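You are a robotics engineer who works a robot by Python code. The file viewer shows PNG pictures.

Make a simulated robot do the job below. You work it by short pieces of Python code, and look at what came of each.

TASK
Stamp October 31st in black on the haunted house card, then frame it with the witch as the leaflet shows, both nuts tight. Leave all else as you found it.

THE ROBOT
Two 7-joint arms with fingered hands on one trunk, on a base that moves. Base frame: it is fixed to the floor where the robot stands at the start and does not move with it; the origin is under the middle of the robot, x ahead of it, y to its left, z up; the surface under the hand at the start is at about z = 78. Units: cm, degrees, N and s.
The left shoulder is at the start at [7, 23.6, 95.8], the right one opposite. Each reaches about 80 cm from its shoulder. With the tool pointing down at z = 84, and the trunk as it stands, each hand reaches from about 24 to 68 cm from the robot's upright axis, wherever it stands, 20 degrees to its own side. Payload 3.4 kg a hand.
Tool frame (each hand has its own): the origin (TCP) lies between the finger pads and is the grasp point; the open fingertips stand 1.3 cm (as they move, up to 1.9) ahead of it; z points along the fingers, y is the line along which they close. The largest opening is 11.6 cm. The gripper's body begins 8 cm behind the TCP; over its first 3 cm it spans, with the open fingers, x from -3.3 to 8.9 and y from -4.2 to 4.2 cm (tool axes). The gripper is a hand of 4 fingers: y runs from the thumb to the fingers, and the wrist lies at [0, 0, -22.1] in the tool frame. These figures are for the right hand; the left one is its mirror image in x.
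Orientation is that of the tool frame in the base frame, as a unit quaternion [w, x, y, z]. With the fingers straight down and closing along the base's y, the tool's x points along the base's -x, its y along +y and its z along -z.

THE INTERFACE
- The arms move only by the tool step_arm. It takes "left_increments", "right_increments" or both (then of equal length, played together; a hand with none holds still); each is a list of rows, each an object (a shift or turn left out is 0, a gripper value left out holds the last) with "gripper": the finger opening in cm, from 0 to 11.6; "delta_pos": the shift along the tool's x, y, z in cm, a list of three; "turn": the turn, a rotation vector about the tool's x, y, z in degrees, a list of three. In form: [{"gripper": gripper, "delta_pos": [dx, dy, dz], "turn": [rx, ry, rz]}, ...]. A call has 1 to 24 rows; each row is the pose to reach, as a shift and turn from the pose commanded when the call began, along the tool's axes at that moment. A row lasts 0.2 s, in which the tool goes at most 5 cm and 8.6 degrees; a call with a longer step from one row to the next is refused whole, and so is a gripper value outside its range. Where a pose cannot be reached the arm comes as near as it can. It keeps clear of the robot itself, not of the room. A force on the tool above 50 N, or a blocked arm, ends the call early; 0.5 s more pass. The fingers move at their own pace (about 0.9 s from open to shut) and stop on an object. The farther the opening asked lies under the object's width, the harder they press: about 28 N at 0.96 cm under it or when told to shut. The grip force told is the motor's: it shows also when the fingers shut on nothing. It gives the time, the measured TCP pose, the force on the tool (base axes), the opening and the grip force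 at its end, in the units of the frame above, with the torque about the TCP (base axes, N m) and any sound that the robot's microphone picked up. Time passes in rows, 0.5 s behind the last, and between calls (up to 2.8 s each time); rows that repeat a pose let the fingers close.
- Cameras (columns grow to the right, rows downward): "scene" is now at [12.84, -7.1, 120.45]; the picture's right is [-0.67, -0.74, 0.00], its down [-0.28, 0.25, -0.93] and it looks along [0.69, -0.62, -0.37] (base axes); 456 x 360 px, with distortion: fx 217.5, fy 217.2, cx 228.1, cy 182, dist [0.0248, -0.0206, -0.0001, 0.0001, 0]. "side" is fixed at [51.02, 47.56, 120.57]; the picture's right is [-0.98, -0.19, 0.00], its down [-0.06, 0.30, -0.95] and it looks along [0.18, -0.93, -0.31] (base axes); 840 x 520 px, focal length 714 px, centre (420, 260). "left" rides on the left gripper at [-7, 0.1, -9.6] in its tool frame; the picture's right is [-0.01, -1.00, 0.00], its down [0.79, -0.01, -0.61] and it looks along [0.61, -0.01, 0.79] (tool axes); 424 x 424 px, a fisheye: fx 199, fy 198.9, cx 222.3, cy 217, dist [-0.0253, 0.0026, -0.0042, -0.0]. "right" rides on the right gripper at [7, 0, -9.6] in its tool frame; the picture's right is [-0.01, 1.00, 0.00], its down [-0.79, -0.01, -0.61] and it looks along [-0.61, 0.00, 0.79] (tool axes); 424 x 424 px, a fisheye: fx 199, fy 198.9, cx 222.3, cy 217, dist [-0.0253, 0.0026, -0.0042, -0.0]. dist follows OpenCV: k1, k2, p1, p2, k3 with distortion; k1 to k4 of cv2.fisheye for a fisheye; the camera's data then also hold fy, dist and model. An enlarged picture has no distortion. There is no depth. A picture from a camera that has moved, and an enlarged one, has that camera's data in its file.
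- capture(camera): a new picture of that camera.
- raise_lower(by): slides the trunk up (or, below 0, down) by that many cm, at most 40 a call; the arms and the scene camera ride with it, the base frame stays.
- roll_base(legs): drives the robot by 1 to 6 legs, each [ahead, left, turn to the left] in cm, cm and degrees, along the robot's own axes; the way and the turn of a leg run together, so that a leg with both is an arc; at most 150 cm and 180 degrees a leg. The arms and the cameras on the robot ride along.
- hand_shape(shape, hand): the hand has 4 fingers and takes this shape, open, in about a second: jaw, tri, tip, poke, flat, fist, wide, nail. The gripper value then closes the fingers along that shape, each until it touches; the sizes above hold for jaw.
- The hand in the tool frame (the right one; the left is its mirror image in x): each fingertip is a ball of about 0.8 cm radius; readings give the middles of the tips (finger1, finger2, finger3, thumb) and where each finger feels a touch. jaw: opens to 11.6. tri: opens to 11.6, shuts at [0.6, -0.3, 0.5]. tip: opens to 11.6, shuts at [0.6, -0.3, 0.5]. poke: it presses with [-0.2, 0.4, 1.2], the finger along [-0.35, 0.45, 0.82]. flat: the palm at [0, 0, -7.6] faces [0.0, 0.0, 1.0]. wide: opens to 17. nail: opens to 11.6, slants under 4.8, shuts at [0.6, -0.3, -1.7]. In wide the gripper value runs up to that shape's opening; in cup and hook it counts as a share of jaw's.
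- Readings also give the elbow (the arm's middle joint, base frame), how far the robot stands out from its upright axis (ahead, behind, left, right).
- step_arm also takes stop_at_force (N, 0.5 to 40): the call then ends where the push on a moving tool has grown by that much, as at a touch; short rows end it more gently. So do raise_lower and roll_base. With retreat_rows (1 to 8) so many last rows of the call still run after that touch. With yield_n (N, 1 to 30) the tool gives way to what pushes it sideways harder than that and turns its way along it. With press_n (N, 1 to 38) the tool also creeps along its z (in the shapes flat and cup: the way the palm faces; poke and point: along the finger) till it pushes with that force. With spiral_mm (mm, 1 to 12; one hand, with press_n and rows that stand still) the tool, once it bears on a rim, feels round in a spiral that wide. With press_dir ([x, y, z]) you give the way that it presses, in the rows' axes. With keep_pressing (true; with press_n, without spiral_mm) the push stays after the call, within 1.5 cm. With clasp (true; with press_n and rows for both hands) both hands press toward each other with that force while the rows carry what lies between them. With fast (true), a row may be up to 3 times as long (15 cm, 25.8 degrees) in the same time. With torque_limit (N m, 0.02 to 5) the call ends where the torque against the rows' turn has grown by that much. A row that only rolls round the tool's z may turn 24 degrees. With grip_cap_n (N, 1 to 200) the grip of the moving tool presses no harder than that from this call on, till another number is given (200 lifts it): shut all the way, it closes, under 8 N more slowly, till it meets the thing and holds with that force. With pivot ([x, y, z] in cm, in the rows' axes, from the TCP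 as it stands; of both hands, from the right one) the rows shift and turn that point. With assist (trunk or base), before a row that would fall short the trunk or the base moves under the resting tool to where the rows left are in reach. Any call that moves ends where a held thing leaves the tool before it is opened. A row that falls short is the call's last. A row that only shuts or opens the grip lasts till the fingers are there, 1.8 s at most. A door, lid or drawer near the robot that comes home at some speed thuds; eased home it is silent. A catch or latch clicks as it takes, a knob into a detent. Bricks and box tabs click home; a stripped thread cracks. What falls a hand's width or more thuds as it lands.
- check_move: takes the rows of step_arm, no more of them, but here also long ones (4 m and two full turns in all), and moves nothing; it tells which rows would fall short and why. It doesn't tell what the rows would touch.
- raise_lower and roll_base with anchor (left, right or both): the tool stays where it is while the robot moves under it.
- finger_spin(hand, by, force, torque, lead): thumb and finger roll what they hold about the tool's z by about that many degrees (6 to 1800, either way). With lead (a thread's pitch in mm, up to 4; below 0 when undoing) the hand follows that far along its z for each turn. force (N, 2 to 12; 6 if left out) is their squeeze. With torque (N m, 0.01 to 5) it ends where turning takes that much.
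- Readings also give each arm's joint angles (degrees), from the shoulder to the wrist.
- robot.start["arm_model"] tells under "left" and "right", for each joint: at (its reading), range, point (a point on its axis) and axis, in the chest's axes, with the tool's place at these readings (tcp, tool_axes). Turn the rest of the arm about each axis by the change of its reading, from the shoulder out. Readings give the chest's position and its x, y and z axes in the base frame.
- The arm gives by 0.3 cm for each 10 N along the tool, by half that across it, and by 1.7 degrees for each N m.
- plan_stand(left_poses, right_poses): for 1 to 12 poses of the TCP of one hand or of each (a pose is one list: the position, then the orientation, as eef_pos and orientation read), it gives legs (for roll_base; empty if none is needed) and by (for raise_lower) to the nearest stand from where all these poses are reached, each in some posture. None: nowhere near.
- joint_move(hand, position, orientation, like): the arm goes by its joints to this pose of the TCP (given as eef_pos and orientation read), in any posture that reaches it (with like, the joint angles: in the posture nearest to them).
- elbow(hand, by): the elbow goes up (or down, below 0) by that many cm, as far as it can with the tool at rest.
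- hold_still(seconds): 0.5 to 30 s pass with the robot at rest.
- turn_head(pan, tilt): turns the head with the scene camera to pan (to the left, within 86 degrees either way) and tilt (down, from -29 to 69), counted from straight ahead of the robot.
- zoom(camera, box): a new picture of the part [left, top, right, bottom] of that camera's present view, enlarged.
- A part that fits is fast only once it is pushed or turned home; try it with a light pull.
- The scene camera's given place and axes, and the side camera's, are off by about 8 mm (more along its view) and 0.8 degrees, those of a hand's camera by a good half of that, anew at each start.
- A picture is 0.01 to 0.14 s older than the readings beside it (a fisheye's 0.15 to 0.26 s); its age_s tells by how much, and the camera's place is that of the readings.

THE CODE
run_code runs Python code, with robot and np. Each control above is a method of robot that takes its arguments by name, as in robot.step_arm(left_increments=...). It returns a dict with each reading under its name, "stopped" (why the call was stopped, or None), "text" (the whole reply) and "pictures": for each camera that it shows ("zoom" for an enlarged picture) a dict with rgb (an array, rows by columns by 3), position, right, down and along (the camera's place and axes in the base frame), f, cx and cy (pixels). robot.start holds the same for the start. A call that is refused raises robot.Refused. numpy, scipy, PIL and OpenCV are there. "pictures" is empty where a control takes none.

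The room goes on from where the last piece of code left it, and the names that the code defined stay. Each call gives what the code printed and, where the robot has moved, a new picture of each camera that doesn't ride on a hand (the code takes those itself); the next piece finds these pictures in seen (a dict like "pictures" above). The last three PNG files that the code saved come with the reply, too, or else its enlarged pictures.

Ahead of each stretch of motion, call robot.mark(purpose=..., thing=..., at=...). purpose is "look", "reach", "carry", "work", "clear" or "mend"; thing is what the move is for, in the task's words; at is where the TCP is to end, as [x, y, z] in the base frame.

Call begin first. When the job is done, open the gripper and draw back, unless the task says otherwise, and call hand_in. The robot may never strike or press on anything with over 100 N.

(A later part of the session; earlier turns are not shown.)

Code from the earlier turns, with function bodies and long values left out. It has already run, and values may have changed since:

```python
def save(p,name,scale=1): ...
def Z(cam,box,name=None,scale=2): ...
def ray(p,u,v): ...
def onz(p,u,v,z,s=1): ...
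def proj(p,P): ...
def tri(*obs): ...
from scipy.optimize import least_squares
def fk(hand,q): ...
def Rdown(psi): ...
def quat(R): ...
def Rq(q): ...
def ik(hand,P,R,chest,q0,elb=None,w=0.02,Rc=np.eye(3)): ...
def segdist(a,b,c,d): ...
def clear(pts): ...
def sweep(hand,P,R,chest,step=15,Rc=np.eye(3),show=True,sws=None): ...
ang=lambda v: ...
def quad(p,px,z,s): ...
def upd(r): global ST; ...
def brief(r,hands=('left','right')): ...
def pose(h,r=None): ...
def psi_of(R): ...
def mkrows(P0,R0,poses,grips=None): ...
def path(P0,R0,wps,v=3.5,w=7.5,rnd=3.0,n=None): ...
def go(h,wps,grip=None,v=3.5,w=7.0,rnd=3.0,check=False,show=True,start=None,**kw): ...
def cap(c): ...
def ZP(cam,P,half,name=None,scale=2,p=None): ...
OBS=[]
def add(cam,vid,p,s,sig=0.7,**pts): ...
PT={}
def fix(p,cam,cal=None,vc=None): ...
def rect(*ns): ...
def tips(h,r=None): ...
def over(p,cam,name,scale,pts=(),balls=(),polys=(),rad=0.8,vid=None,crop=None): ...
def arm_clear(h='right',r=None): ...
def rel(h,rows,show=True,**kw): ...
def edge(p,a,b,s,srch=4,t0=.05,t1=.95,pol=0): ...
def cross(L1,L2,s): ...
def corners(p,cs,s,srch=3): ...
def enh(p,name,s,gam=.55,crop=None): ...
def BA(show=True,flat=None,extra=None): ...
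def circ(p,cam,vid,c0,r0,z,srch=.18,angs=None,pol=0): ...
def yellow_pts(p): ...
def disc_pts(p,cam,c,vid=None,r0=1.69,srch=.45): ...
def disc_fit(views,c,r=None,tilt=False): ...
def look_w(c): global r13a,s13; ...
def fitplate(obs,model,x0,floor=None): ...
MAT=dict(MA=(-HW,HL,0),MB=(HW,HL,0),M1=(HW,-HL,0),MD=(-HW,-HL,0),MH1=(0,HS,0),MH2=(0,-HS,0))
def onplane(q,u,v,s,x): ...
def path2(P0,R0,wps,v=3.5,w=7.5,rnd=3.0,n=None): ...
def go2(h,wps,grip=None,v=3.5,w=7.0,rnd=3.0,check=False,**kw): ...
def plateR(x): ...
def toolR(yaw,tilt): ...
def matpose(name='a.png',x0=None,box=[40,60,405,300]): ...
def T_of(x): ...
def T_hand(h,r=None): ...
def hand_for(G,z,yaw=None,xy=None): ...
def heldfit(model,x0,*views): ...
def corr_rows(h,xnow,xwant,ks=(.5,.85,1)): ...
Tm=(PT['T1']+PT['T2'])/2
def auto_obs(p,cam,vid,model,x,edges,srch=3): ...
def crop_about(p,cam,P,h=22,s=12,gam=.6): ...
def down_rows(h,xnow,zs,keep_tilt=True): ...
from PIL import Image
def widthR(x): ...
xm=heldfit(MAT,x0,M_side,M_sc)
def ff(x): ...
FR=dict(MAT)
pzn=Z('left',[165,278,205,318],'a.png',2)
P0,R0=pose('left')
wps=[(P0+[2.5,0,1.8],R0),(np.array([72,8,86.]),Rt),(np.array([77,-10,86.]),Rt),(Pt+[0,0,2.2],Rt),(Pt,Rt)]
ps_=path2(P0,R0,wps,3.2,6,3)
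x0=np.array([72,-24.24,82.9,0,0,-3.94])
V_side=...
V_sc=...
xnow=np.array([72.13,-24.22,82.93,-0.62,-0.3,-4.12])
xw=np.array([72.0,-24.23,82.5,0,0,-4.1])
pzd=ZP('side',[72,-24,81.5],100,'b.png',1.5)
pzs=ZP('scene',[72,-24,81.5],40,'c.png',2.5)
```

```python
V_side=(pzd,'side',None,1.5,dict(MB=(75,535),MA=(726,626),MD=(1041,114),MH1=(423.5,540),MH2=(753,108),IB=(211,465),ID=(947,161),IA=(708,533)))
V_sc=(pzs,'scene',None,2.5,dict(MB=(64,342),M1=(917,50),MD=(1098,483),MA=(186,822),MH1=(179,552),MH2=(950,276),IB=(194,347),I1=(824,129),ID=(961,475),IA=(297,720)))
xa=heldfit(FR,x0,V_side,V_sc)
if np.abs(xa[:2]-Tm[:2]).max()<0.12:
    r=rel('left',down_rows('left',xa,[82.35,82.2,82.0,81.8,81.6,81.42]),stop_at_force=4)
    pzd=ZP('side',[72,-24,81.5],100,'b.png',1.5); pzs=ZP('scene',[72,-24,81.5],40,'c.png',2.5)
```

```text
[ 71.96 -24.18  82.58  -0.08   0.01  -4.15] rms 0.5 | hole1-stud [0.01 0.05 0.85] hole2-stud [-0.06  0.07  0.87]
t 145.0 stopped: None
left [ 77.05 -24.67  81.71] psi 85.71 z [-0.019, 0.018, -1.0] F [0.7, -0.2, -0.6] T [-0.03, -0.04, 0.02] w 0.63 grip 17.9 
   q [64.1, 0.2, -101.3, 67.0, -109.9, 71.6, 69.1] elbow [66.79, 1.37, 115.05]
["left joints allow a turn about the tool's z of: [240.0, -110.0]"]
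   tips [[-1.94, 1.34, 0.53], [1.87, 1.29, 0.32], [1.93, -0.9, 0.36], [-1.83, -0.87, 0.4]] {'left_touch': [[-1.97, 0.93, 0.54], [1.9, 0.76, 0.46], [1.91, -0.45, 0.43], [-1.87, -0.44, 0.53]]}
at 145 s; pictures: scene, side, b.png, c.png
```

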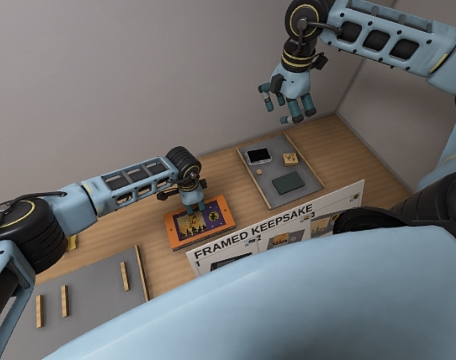

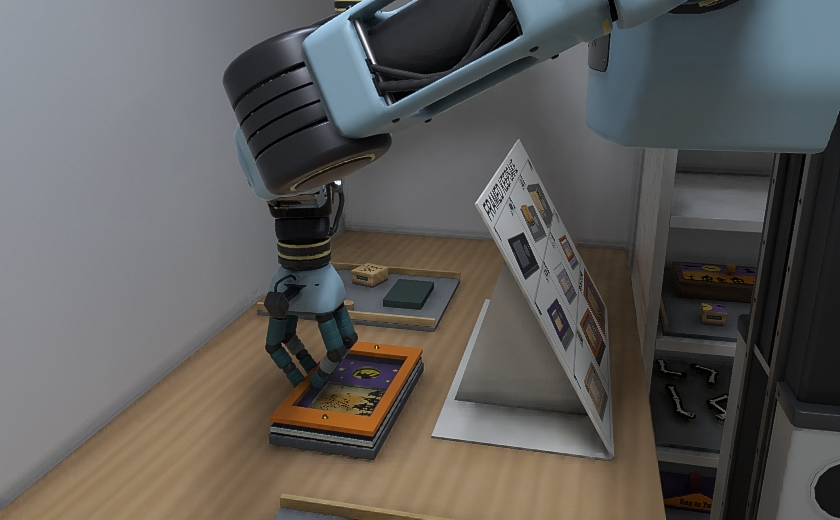

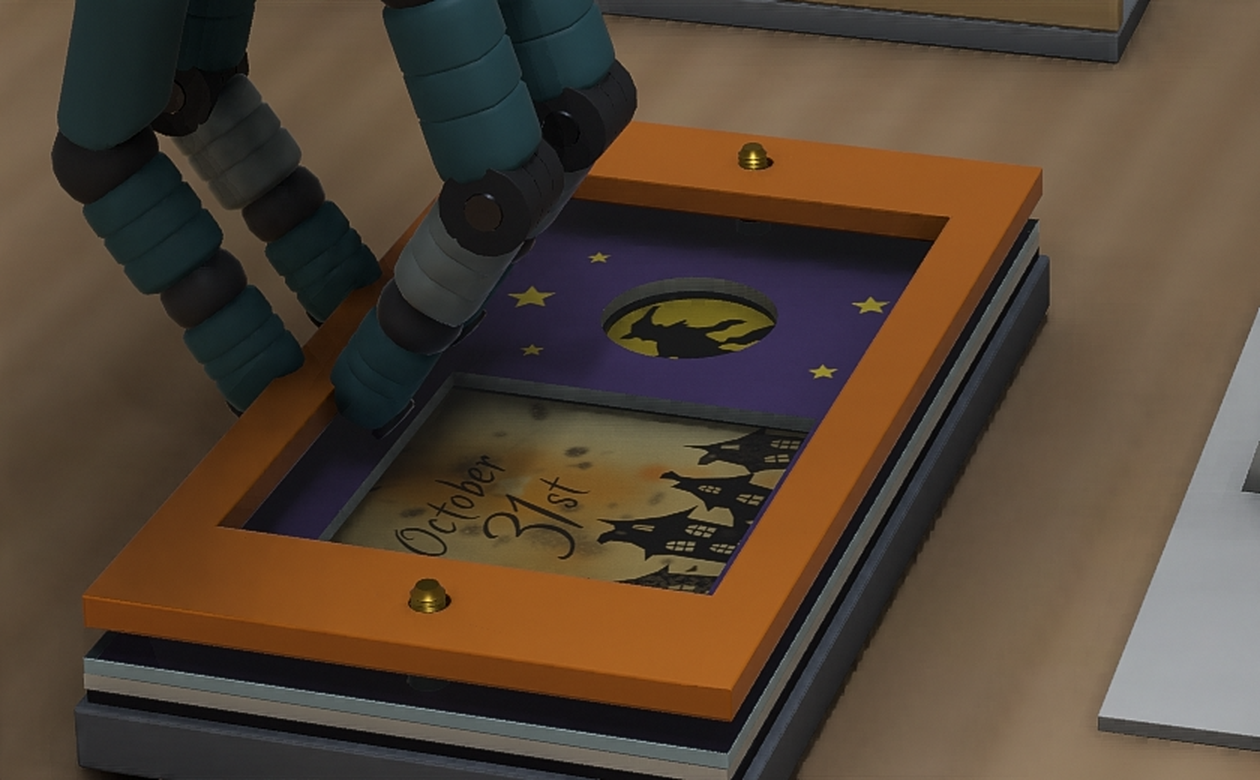

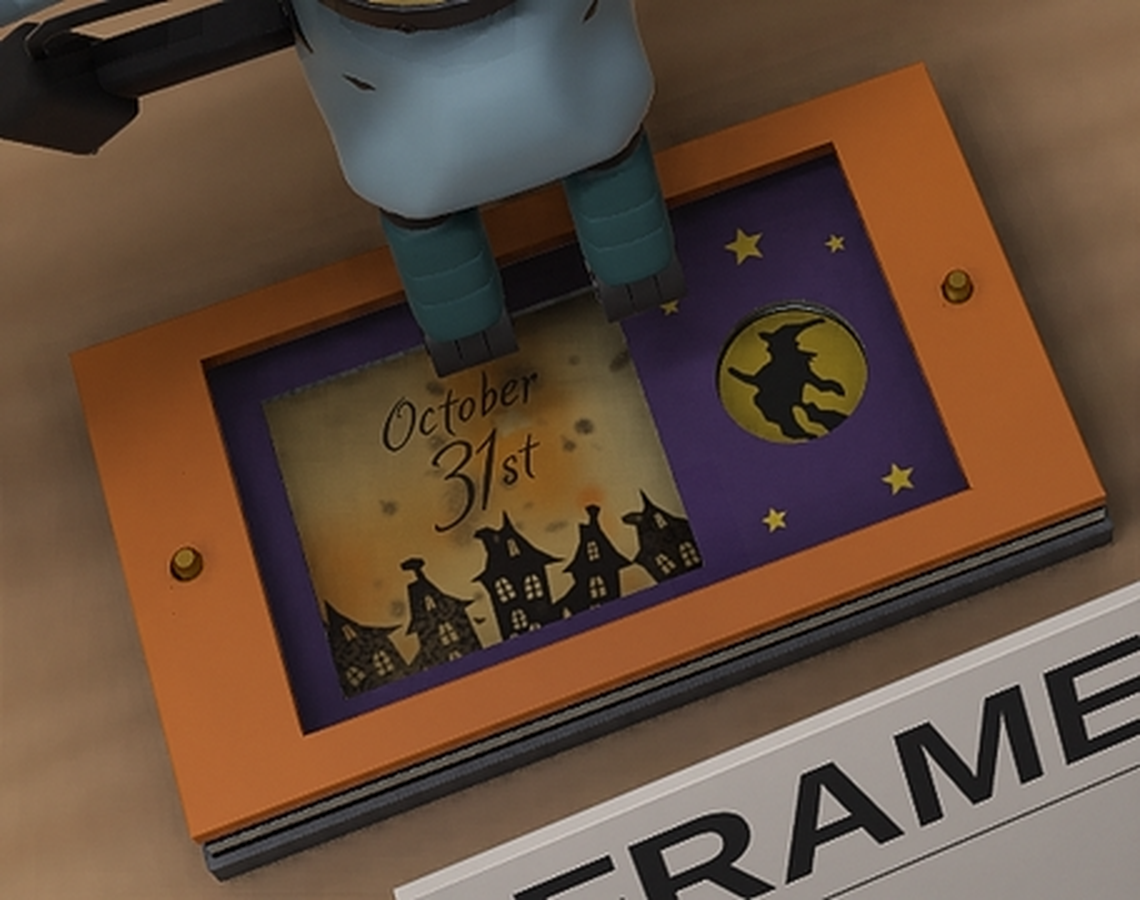

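```python
r=rel('left',[{'gripper':3.0}])
pzd=ZP('side',[72,-24,81.5],100,'b.png',1.5)
pzt=ZP('side',PT['T1']-[0,0,.4],16,'a.png',1.3)
q=fix(pzn,'left')
# nut: top rim corners and bottom rim corners
top=[(295,472),(313,437),(365,405),(433,386),(507,383),(571,396),(612,425),(619,461),(599,496),(549,524),(482,541),(409,544),(346,534),(305,507)]
for zt in (79.8,79.9,80.0,80.1):
    T=np.array([onz(q,u,v,zt,2) for u,v in top]); c=T.mean(0); 
    B=np.array([onz(q,u,v,78.85,2) for u,v in [(320,315),(371,281),(437,263),(507,261),(569,275),(608,304)]])
    print(zt,c,np.linalg.norm(T-c,axis=1).mean().round(2),(B-T[1:7]).mean(0), np.linalg.norm(onz(q,414,469,zt,2)-onz(q,503,464,zt,2)))
```

```text
t 146.1 stopped: None
left [ 77.06 -24.7   81.72] psi 85.71 z [-0.019, 0.018, -1.0] F [0.5, 0.5, -1.1] T [0.01, 0.01, 0.0] w 3.08 grip 0.1 
   q [64.1, 0.1, -101.3, 66.9, -109.8, 71.6, 69.1] elbow [66.79, 1.37, 115.05]
["left joints allow a turn about the tool's z of: [240.0, -110.0]"]
   tips [[-1.85, 2.45, 0.5], [1.83, 2.41, 0.35], [1.85, -2.23, 0.42], [-1.88, -2.26, 0.48]] {}
79.8 [48.91  0.72 79.8 ] 1.29 [ 0.03  0.18 -0.95] 0.7131394600325796
79.9 [48.94  0.91 79.9 ] 1.28 [ 0.   -0.   -1.05] 0.7079171682094019
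80.0 [48.97  1.09 80.  ] 1.27 [-0.03 -0.18 -1.15] 0.7026948763862151
80.1 [49.    1.28 80.1 ] 1.26 [-0.06 -0.36 -1.25] 0.6974725845630229
at 146 s; pictures: scene, side, b.png, a.png
```

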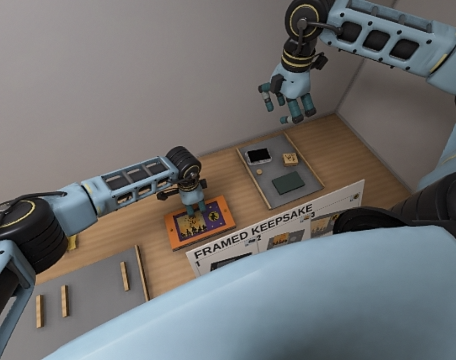

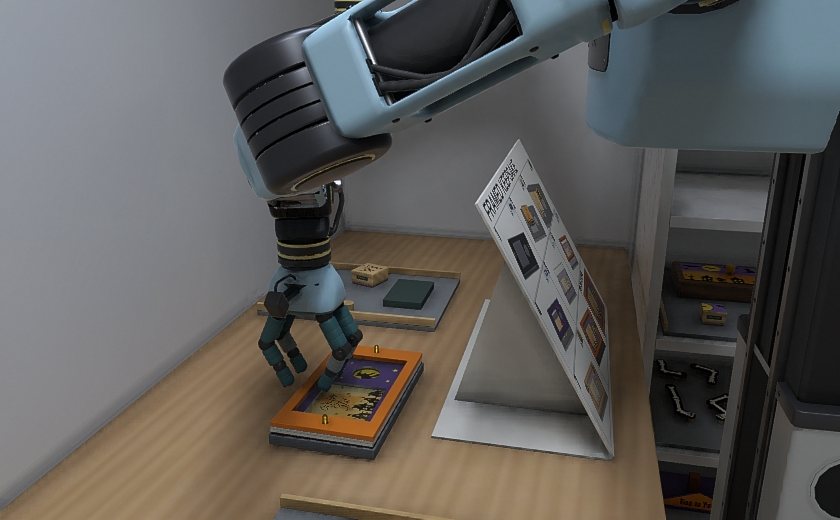

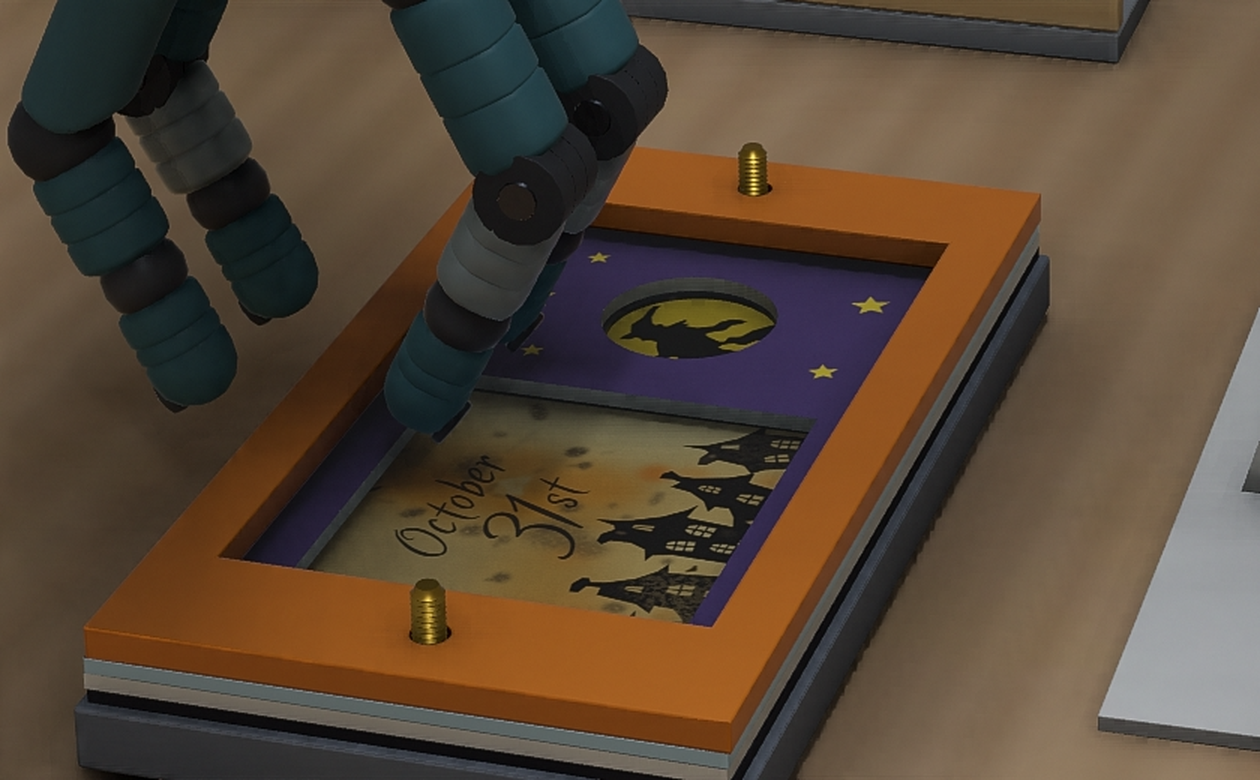

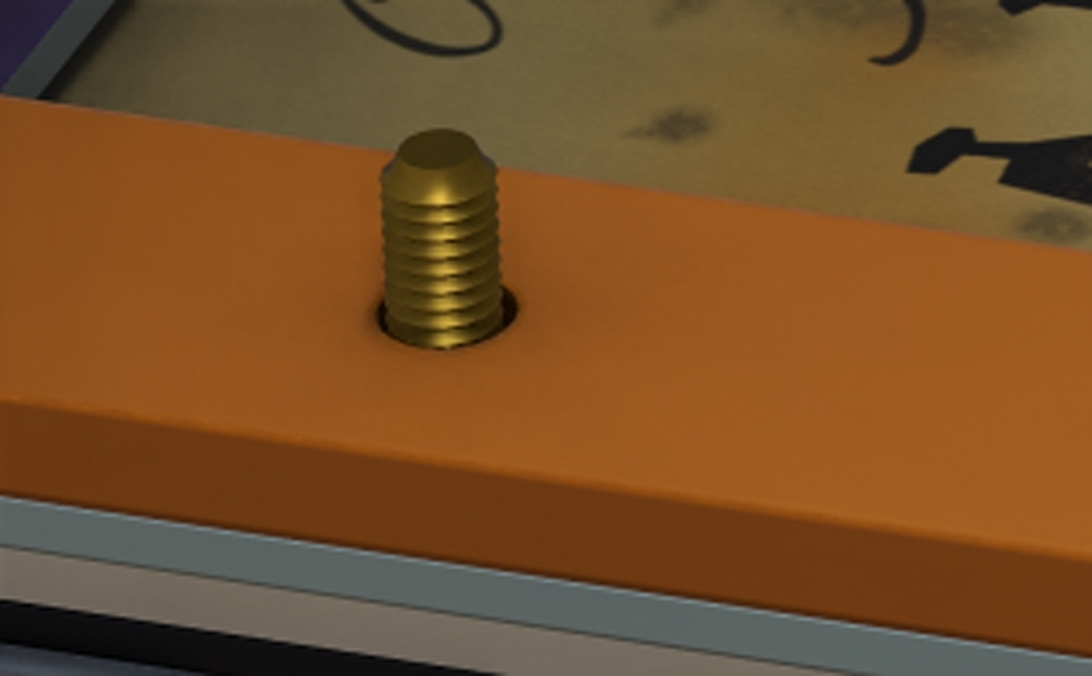

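```python
BA(show=['N','T'])
for o in OBS:
    if o[3].startswith('N'): print(o[0],o[1],o[3],round(o[4],1),round(o[5],1),np.round(o[2]['position'],1))
P0,R0=pose('left')
PN=np.array([46.93,35.17,84.0])
wps=[(P0+[0,0,4.5],R0),(np.array([64,10,86.5]),Rdown(88)),(np.array([52,32,86.]),Rdown(90)),(PN+[0,0,1.5],Rdown(90)),(PN,Rdown(90))]
go2('left',wps,v=4.4,w=8,rnd=4,check=True)
go2('left',wps[:-1]+[(PN-[0,0,4],Rdown(90))],v=4.4,w=8,rnd=4,check=True)
```

```text
rms 0.58 side [ 0.13 -0.   -0.75 -0.31  0.35 -0.05] scene [ 0.24  0.52 -1.17  0.24 -0.19 -0.24] right [-0.17 -0.15  0.33 -0.29 -0.16  0.24] left [ 0.16 -0.25 -0.32  0.09 -0.25  0.11]
  off S H4 [-3.82 -1.45]
N1 [49.1   1.87 80.29] +- [0.07 0.07 0.11]
N2 [46.96 37.06 80.2 ] +- [0.06 0.05 0.12]
T1 [ 72.59 -15.34  81.72] +- [0.05 0.05 0.07]
T2 [ 71.38 -33.12  81.72] +- [0.04 0.04 0.06]
left L1 N1 321.3 289.3 [ 80.2  10.6 125.6]
left L1 N2 152.7 299.0 [ 80.2  10.6 125.6]
left L0 N1 195.2 130.8 [ 55.7  -2.5 112.5]
left L0 N2 50.8 161.8 [ 55.7  -2.5 112.5]
left L2 N2 312.3 391.0 [ 80.3  10.8 125.5]
left L2 N1 354.3 413.3 [ 80.3  10.8 125.5]
left L3 N2 78.7 222.3 [54.1 39.5 99.2]
left L10 N1 228.8 233.8 [53.2 25.4 93.3]
19 every row is in reach
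left fingertips at the last pose, as now bent (base frame): [[44.4, 36.9, 83.3], [44.4, 33.1, 83.4], [49.1, 33.1, 83.4], [49.1, 36.9, 83.3]]
20 every row is in reach
left fingertips at the last pose, as now bent (base frame): [[44.3, 36.9, 79.3], [44.4, 33.1, 79.4], [49.1, 33.1, 79.4], [49.0, 36.9, 79.3]]
at 146 s; pictures: scene, side
```

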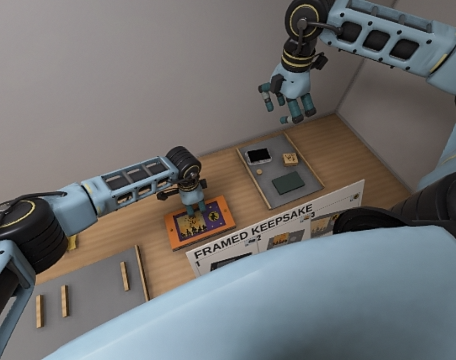

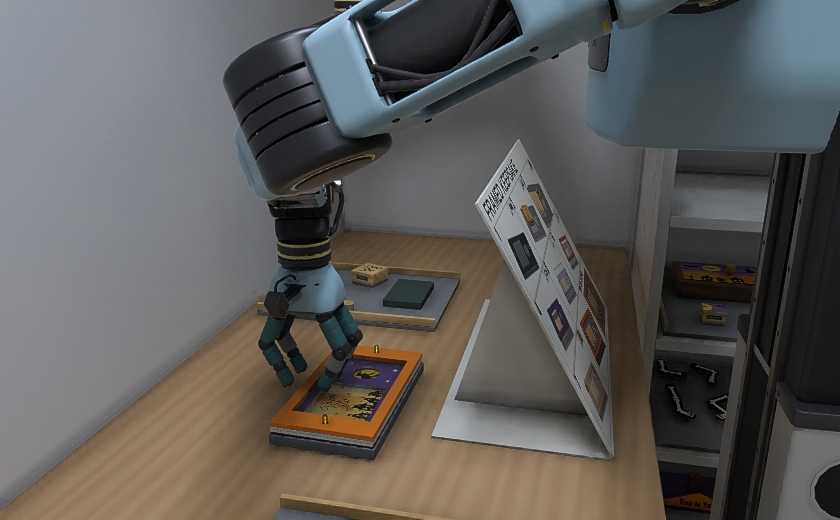

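```python
robot.mark(purpose='reach',thing='first brass nut',at=[46.95,35.2,80.3])
ps_=path2(P0,R0,wps,4.4,8,4)
r=rel('left',mkrows(P0,R0,ps_,[None]*3+[11.6]*(len(ps_)-3)))
r=upd(robot.hand_shape(shape='tip',hand='left')); brief(r,['left']); print(r['left_fingertips'])
pl=cap('left'); save(pl,'a.png',2.5)
pzn2=ZP('left',[46.96,37.06,79.8],30,'b.png',2,p=pl)
```

```text
t 151.3 stopped: None
left [46.74 35.12 83.79] psi 90.00 z [-0.003, -0.006, -1.0] F [0.1, -0.6, -0.1] T [0.0, 0.01, 0.01] w 11.54 grip 0.1 
   q [64.7, 121.1, -123.6, 109.8, -96.4, 33.8, -11.6] elbow [30.82, 29.14, 131.57]
["left joints allow a turn about the tool's z of: [160.0, -190.0]"]
   tips [[-1.91, 6.65, 0.53], [1.92, 6.64, 0.42], [1.87, -6.58, 0.44], [-1.9, -6.66, 0.47]] {}
t 152.2 stopped: None
left [46.75 35.1  83.79] psi 90.16 z [-0.003, -0.006, -1.0] F [-0.3, 0.6, -0.4] T [0.03, 0.01, -0.01] w 11.54 grip 0.0 
   q [64.7, 121.1, -123.6, 109.9, -96.4, 33.8, -11.5] elbow [30.82, 29.14, 131.57]
[[-1.91, 6.65, 0.53], [1.92, 6.64, 0.42], [1.87, -6.58, 0.44], [-1.9, -6.66, 0.47]]
at 152 s; pictures: scene, side, a.png, b.png
```

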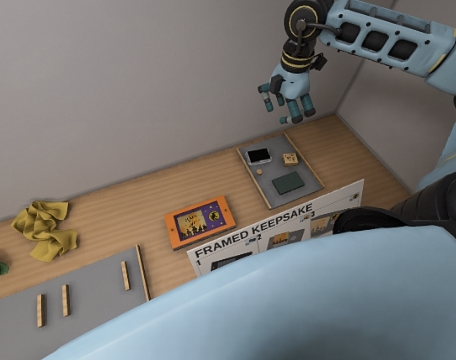

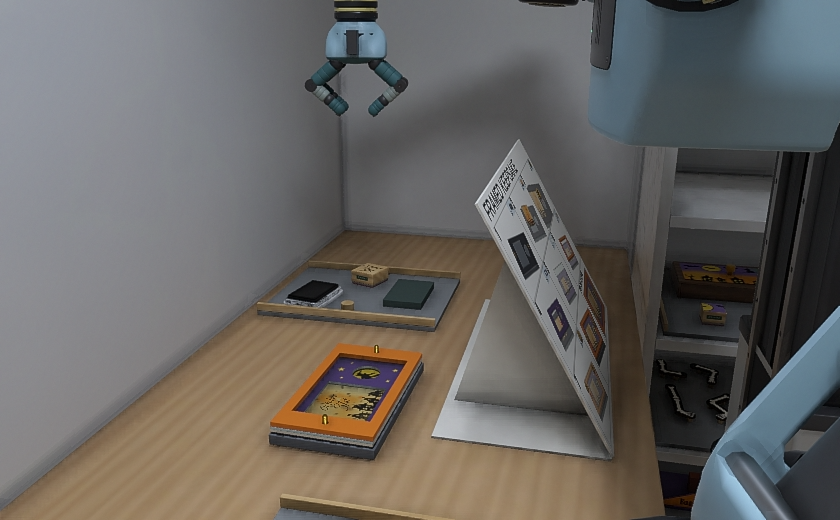

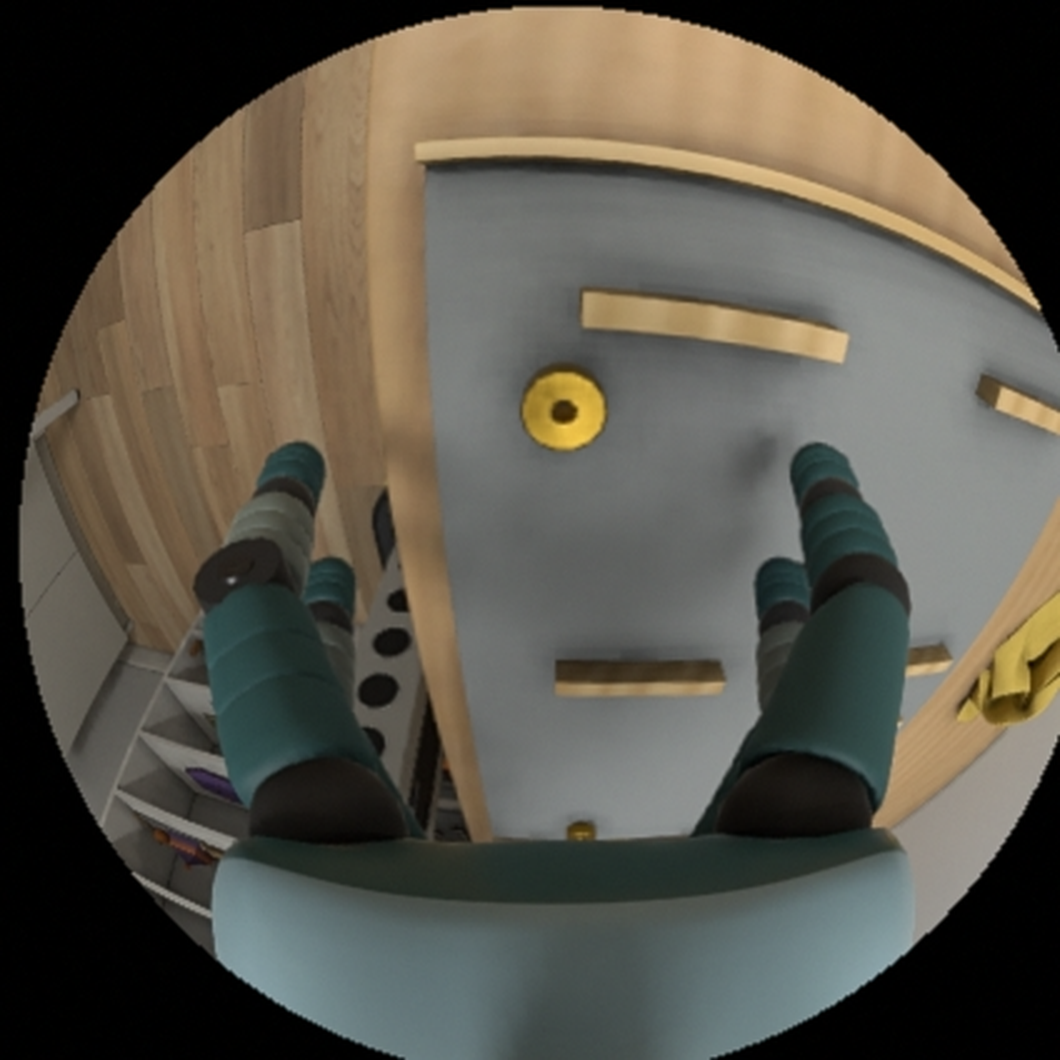

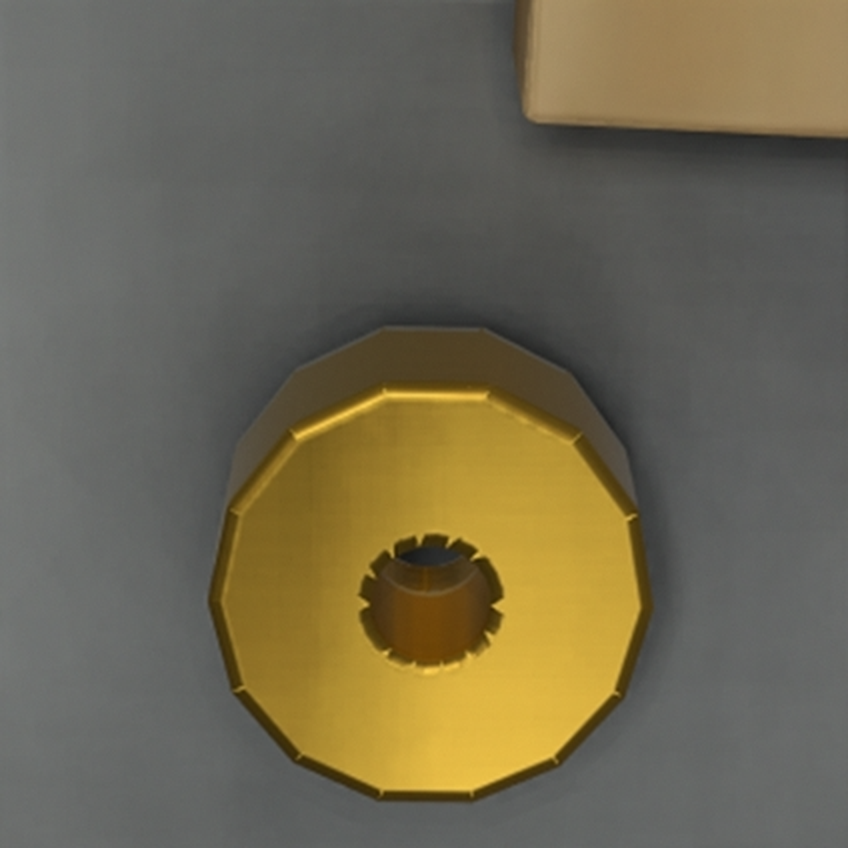

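```python
q=fix(pzn2,'left')
top=[(208,601),(229,511),(290,430),(385,383),(490,387),(582,433),(638,515),(654,609),(626,696),(559,767),(473,802),(381,799),(297,761),(233,692)]
bot=[(234,446),(295,371),(386,327),(485,328),(573,371),(626,446)]
for zt in (79.9,80.1,80.3,80.5):
    T=np.array([onz(q,u,v,zt,2) for u,v in top]); c=T.mean(0)
    hs=np.arange(.6,1.8,.02); e=[np.abs((np.array([onz(q,u,v,zt-h,2) for u,v in bot])-T[1:7])[:,:2]).mean() for h in hs]
    print(zt,c,'R',np.linalg.norm(T-c,axis=1).mean().round(3),'h',hs[np.argmin(e)].round(2), 'hole',np.linalg.norm(onz(q,368,604,zt,2)-onz(q,493,604,zt,2)).round(2), 'corner ang',np.degrees(np.arctan2(*(T[7]-T[0])[1::-1])).round(1))
u,v=(proj(pzn2,onz(pzn2,431,594,80.2,2))[0]+.5)*2-.5
cc=(proj(q,np.array([onz(q,u,v,80.2,2) for u,v in top]).mean(0))[0]+.5)*2-.5; print(cc)
add('left','L11',pzn2,2,N2=tuple(cc),sig=2)
BA(show=['N'])
```

```text
79.9 [47.13 36.64 79.9 ] R 1.281 h 1.04 hole 0.72 corner ang -0.5
80.1 [47.12 36.72 80.1 ] R 1.262 h 1.02 hole 0.71 corner ang -0.5
80.3 [47.12 36.81 80.3 ] R 1.243 h 1.02 hole 0.7 corner ang -0.5
80.5 [47.12 36.89 80.5 ] R 1.224 h 1.0 hole 0.69 corner ang -0.5
[431.67 604.88]
rms 0.59 side [ 0.12  0.   -0.77 -0.31  0.35 -0.04] scene [ 0.23  0.52 -1.18  0.24 -0.19 -0.23] right [-0.17 -0.15  0.34 -0.29 -0.16  0.24] left [ 0.15 -0.28 -0.34  0.06 -0.27  0.08]
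  off S H4 [-3.82 -1.44]
N1 [49.11  1.89 80.33] +- [0.07 0.07 0.11]
N2 [47.03 37.03 80.37] +- [0.05 0.05 0.11]
at 152 s; pictures: none, as the robot has not moved
```

```python
PIV=np.array([-1.9,0,0.48])
def tcp_for(C,psi):
    R=Rdown(psi); return np.array(C,float)-R@PIV, R
CN=np.array([47.12,36.86,79.95])
Pt,Rt=tcp_for(CN,102.4)
P0,R0=pose('left')
ps_=path2(P0,R0,[(Pt+[0,0,1.6],Rt),(Pt,Rt)],1.3,5,.8)
r=rel('left',mkrows(P0,R0,ps_,[3.7]*len(ps_)))
print(tips('left').round(2))
pzl=Z('left',[162,120,282,240],'b.png',2.4)
def nutfit(p,cam,s,pts,x0,R=1.231,vc=None):
    """pts: corners of the top rim in order; fits centre (level nut)"""
    q=fix(p,cam,vc=vc)
    def f(x): return np.array([np.linalg.norm((onz(q,u,v,x[2],s)-x)[:2])-R for u,v in pts])
    s_=least_squares(f,x0); return s_.x,np.abs(s_.fun).max().round(3)
```

```text
t 153.9 stopped: None
left [47.41 34.96 80.37] psi 102.34 z [-0.003, -0.003, -1.0] F [-0.2, 0.4, -0.5] T [0.0, -0.01, 0.04] w 3.33 grip 0.0 
   q [63.8, 113.5, -127.7, 105.5, -97.8, 28.0, 5.8] elbow [33.8, 30.32, 129.71]
["left joints allow a turn about the tool's z of: [180.0, -170.0]"]
   tips [[-1.87, 2.43, 0.41], [1.9, 2.3, 0.41], [1.91, -2.23, 0.45], [-1.92, -2.31, 0.42]] {}
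[[44.64 36.27 79.96]
 [45.57 32.61 79.97]
 [50.   33.57 79.92]
 [49.26 37.33 79.94]]
at 154 s; pictures: scene, side, b.png
```

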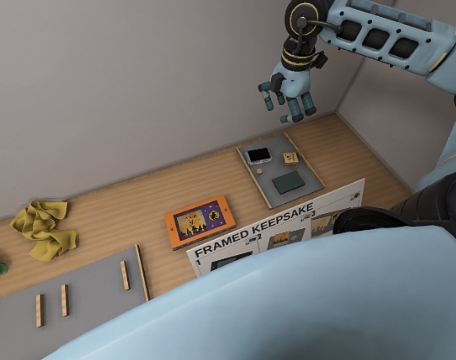

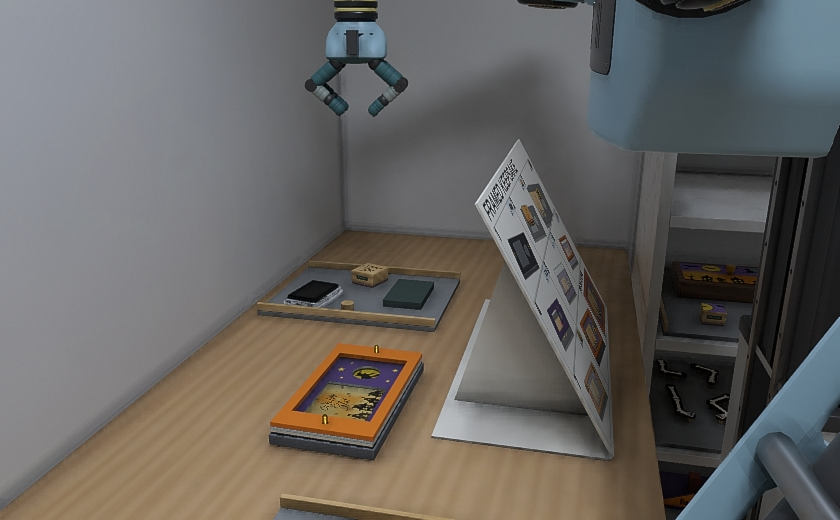

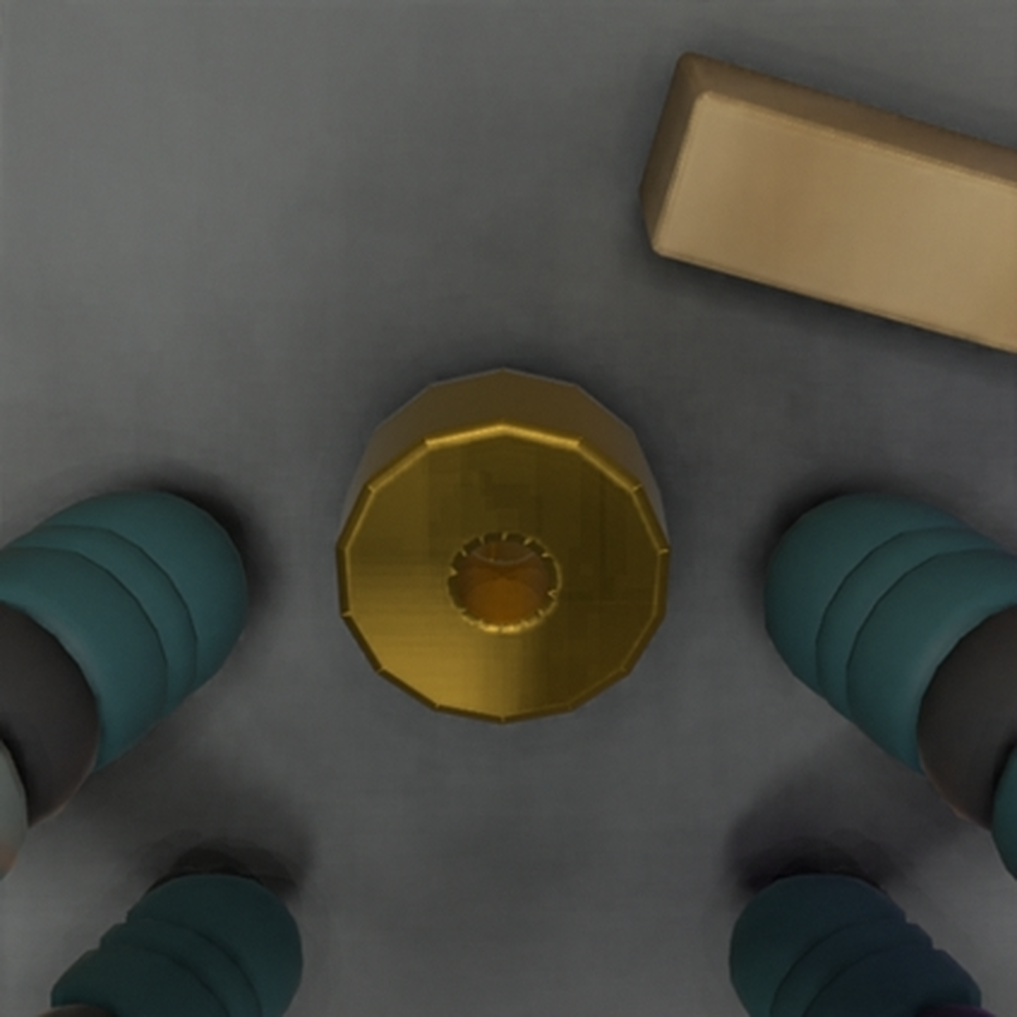

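```python
pts=[(336,548),(368,484),(426,439),(504,422),(582,439),(639,485),(671,550),(665,617),(629,674),(573,711),(503,724),(435,710),(377,673),(341,615)]
c,e=nutfit(pzl,'left',2.4,pts,[47.1,36.86,80.4]); P,R=pose('left'); print(c,e,'in hand',R.T@(c-P))
q=fix(pzl,'left'); tp=tips('left')
print((proj(q,tp)+.5)*2.4-.5, (proj(q,c-[0,0,.5])+.5)*2.4-.5)
print(R.T@(onz(q,143,596,79.95,2.4)-P),R.T@(onz(q,870,598,79.95,2.4)-P), R.T@(onz(q,217,958,79.95,2.4)-P),R.T@(onz(q,813,958,79.95,2.4)-P))
o1,d1=ray(q,(504+.5)/2.4-.5,(582+.5)/2.4-.5); print(tri((q,504,582,2.4),(fix(pzn2,'left'),431.7,604.9,2)))
over(pzl,'left','a.png',2.4,balls=list(tp),pts=[c,c-[0,0,.5]])
```

```text
[46.91 37.16 80.39] 0.01 in hand [-2.26  0.02 -0.03]
[[190.96 600.11]
 [256.01 963.22]
 [744.65 964.24]
 [805.29 597.74]] [[504.06 552.26]]
[-1.9   2.8   0.42] [-1.93 -2.81  0.41] [1.86 2.66 0.43] [ 1.8  -2.84  0.42]
(array([47.17, 35.78, 77.73]), [0.03, 0.03])
at 154 s; pictures: a.png
```

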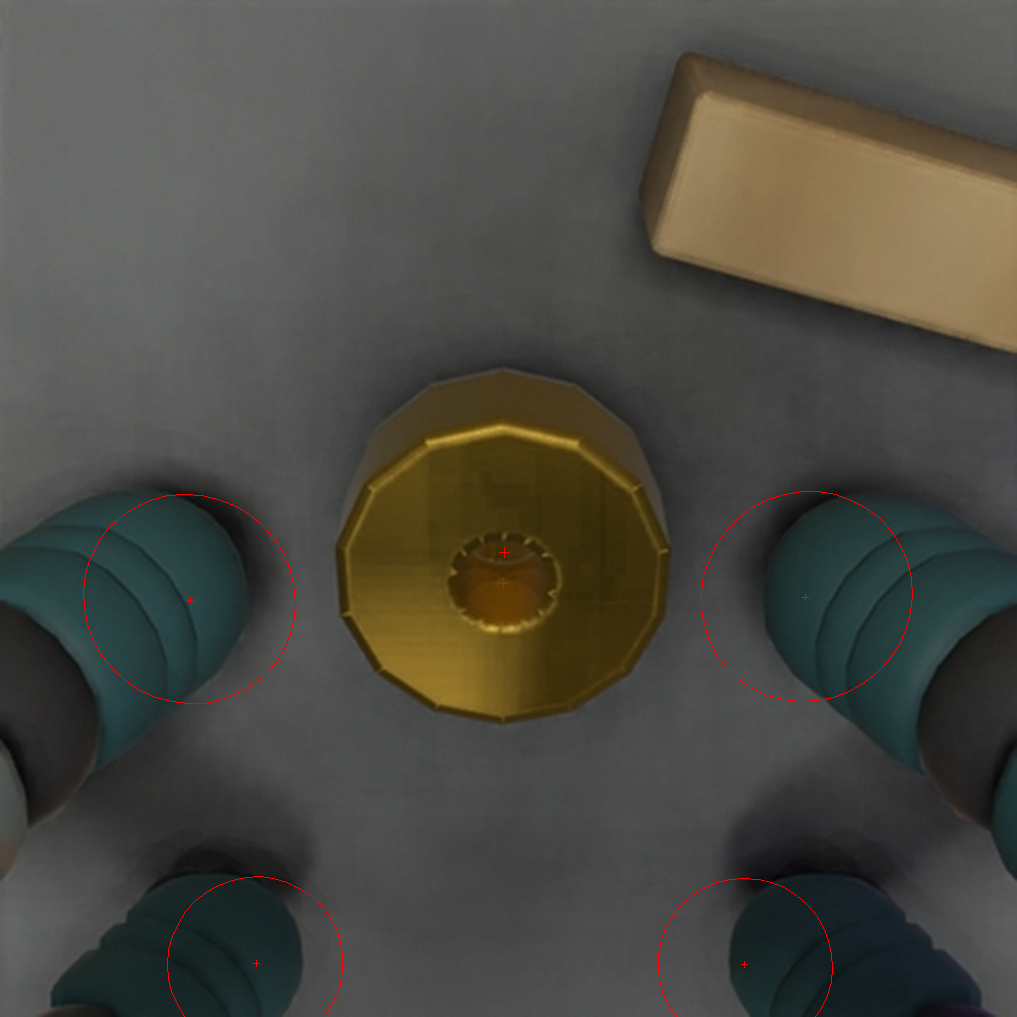

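```python
r=rel('left',[{'delta_pos':[-.25,0,0]},{'delta_pos':[-.35,0,0]}])
pzl=Z('left',[162,120,282,240],'b.png',2.4)
import cv2
def nutmask_fit(p,s=1):
    im=np.array(p['rgb']).astype(float); m=((im[...,0]-im[...,2])>18)&(im[...,0]>1.45*im[...,2])
    return m
Image.fromarray((nutmask_fit(pzl)*255).astype(np.uint8)).save('c.png')
```

```text
t 154.7 stopped: None
left [47.49 35.41 80.49] psi 102.34 z [-0.003, -0.003, -1.0] F [0.0, -0.3, 0.2] T [-0.02, 0.03, -0.02] w 3.7 grip 0.0 
   q [63.9, 113.4, -127.6, 104.8, -96.5, 28.0, 4.4] elbow [33.8, 30.32, 129.71]
["left joints allow a turn about the tool's z of: [180.0, -170.0]"]
   tips [[-1.86, 2.76, 0.47], [1.84, 2.54, 0.45], [1.91, -2.62, 0.38], [-1.91, -2.65, 0.37]] {}
at 155 s; pictures: scene, side, b.png, c.png
```

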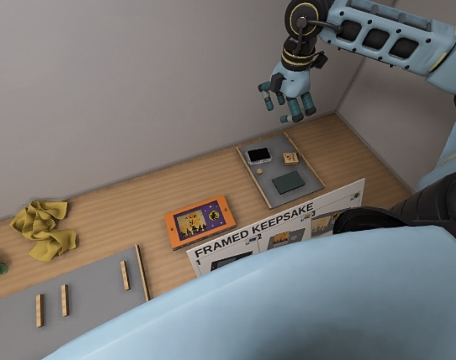

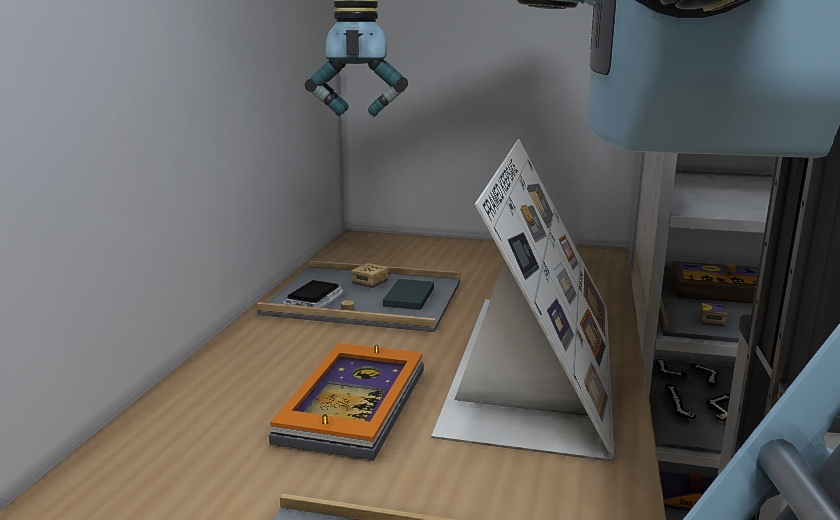

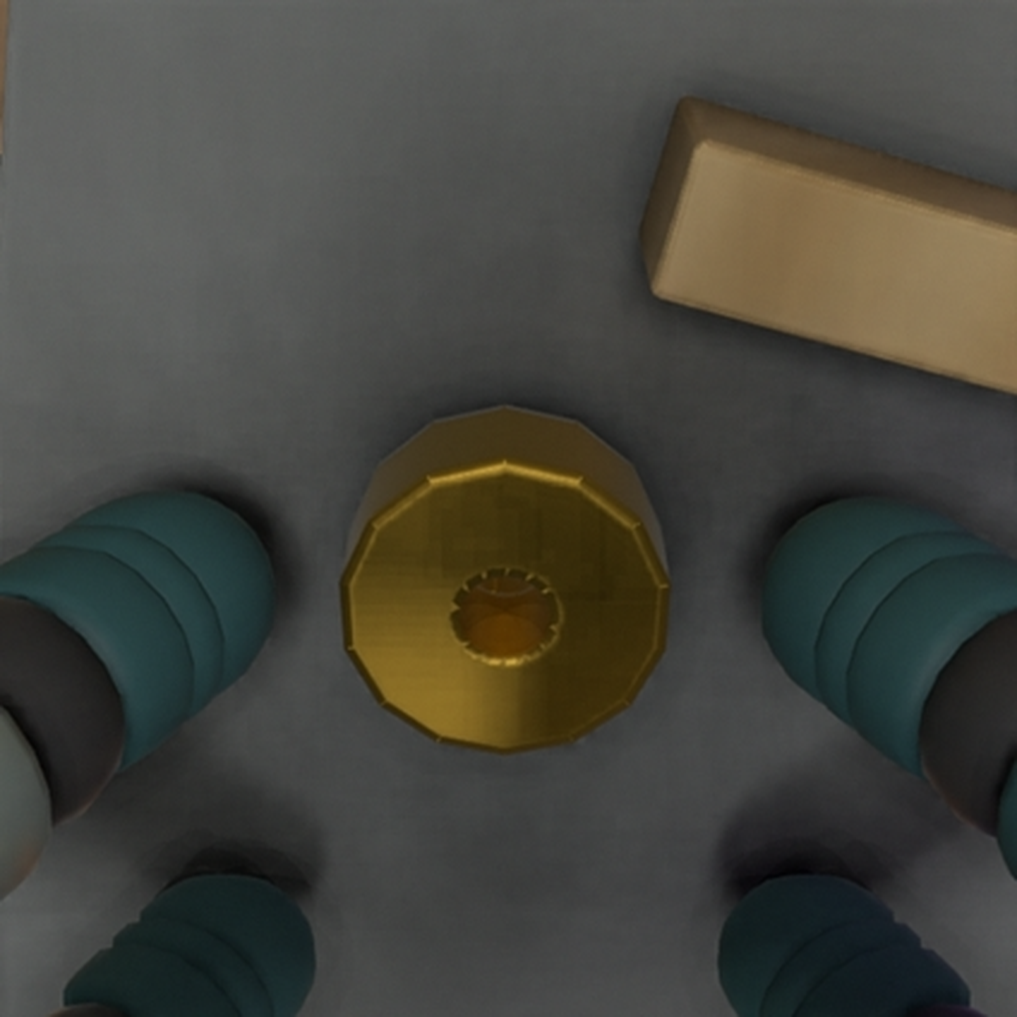

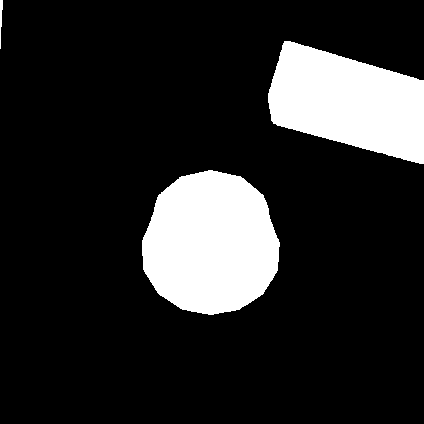

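```python
r=rel('left',[{'delta_pos':[-.06,0,0],'gripper':0},{'delta_pos':[-.06,0,0]},{'delta_pos':[-.06,0,0]}],grip_cap_n=10)
pzl=Z('left',[162,120,282,240],'b.png',2.4)
```

```text
t 156.6 stopped: None
left [47.53 35.42 80.48] psi 102.34 z [-0.003, -0.0, -1.0] F [0.3, -0.3, -0.3] T [-0.02, 0.0, -0.01] w 1.39 grip 4.6 
   q [63.9, 113.4, -127.6, 104.8, -96.5, 28.0, 4.4] elbow [33.8, 30.32, 129.71]
["left joints allow a turn about the tool's z of: [180.0, -170.0]"]
   tips [[-1.82, 1.84, 0.54], [1.85, 0.62, 0.34], [1.94, -0.61, 0.35], [-1.83, -1.95, 0.38]] {'left_touch': [[-1.75, 1.16, 0.48], None, None, [-1.74, -1.3, 0.49]]}
at 157 s; pictures: scene, side, b.png
```

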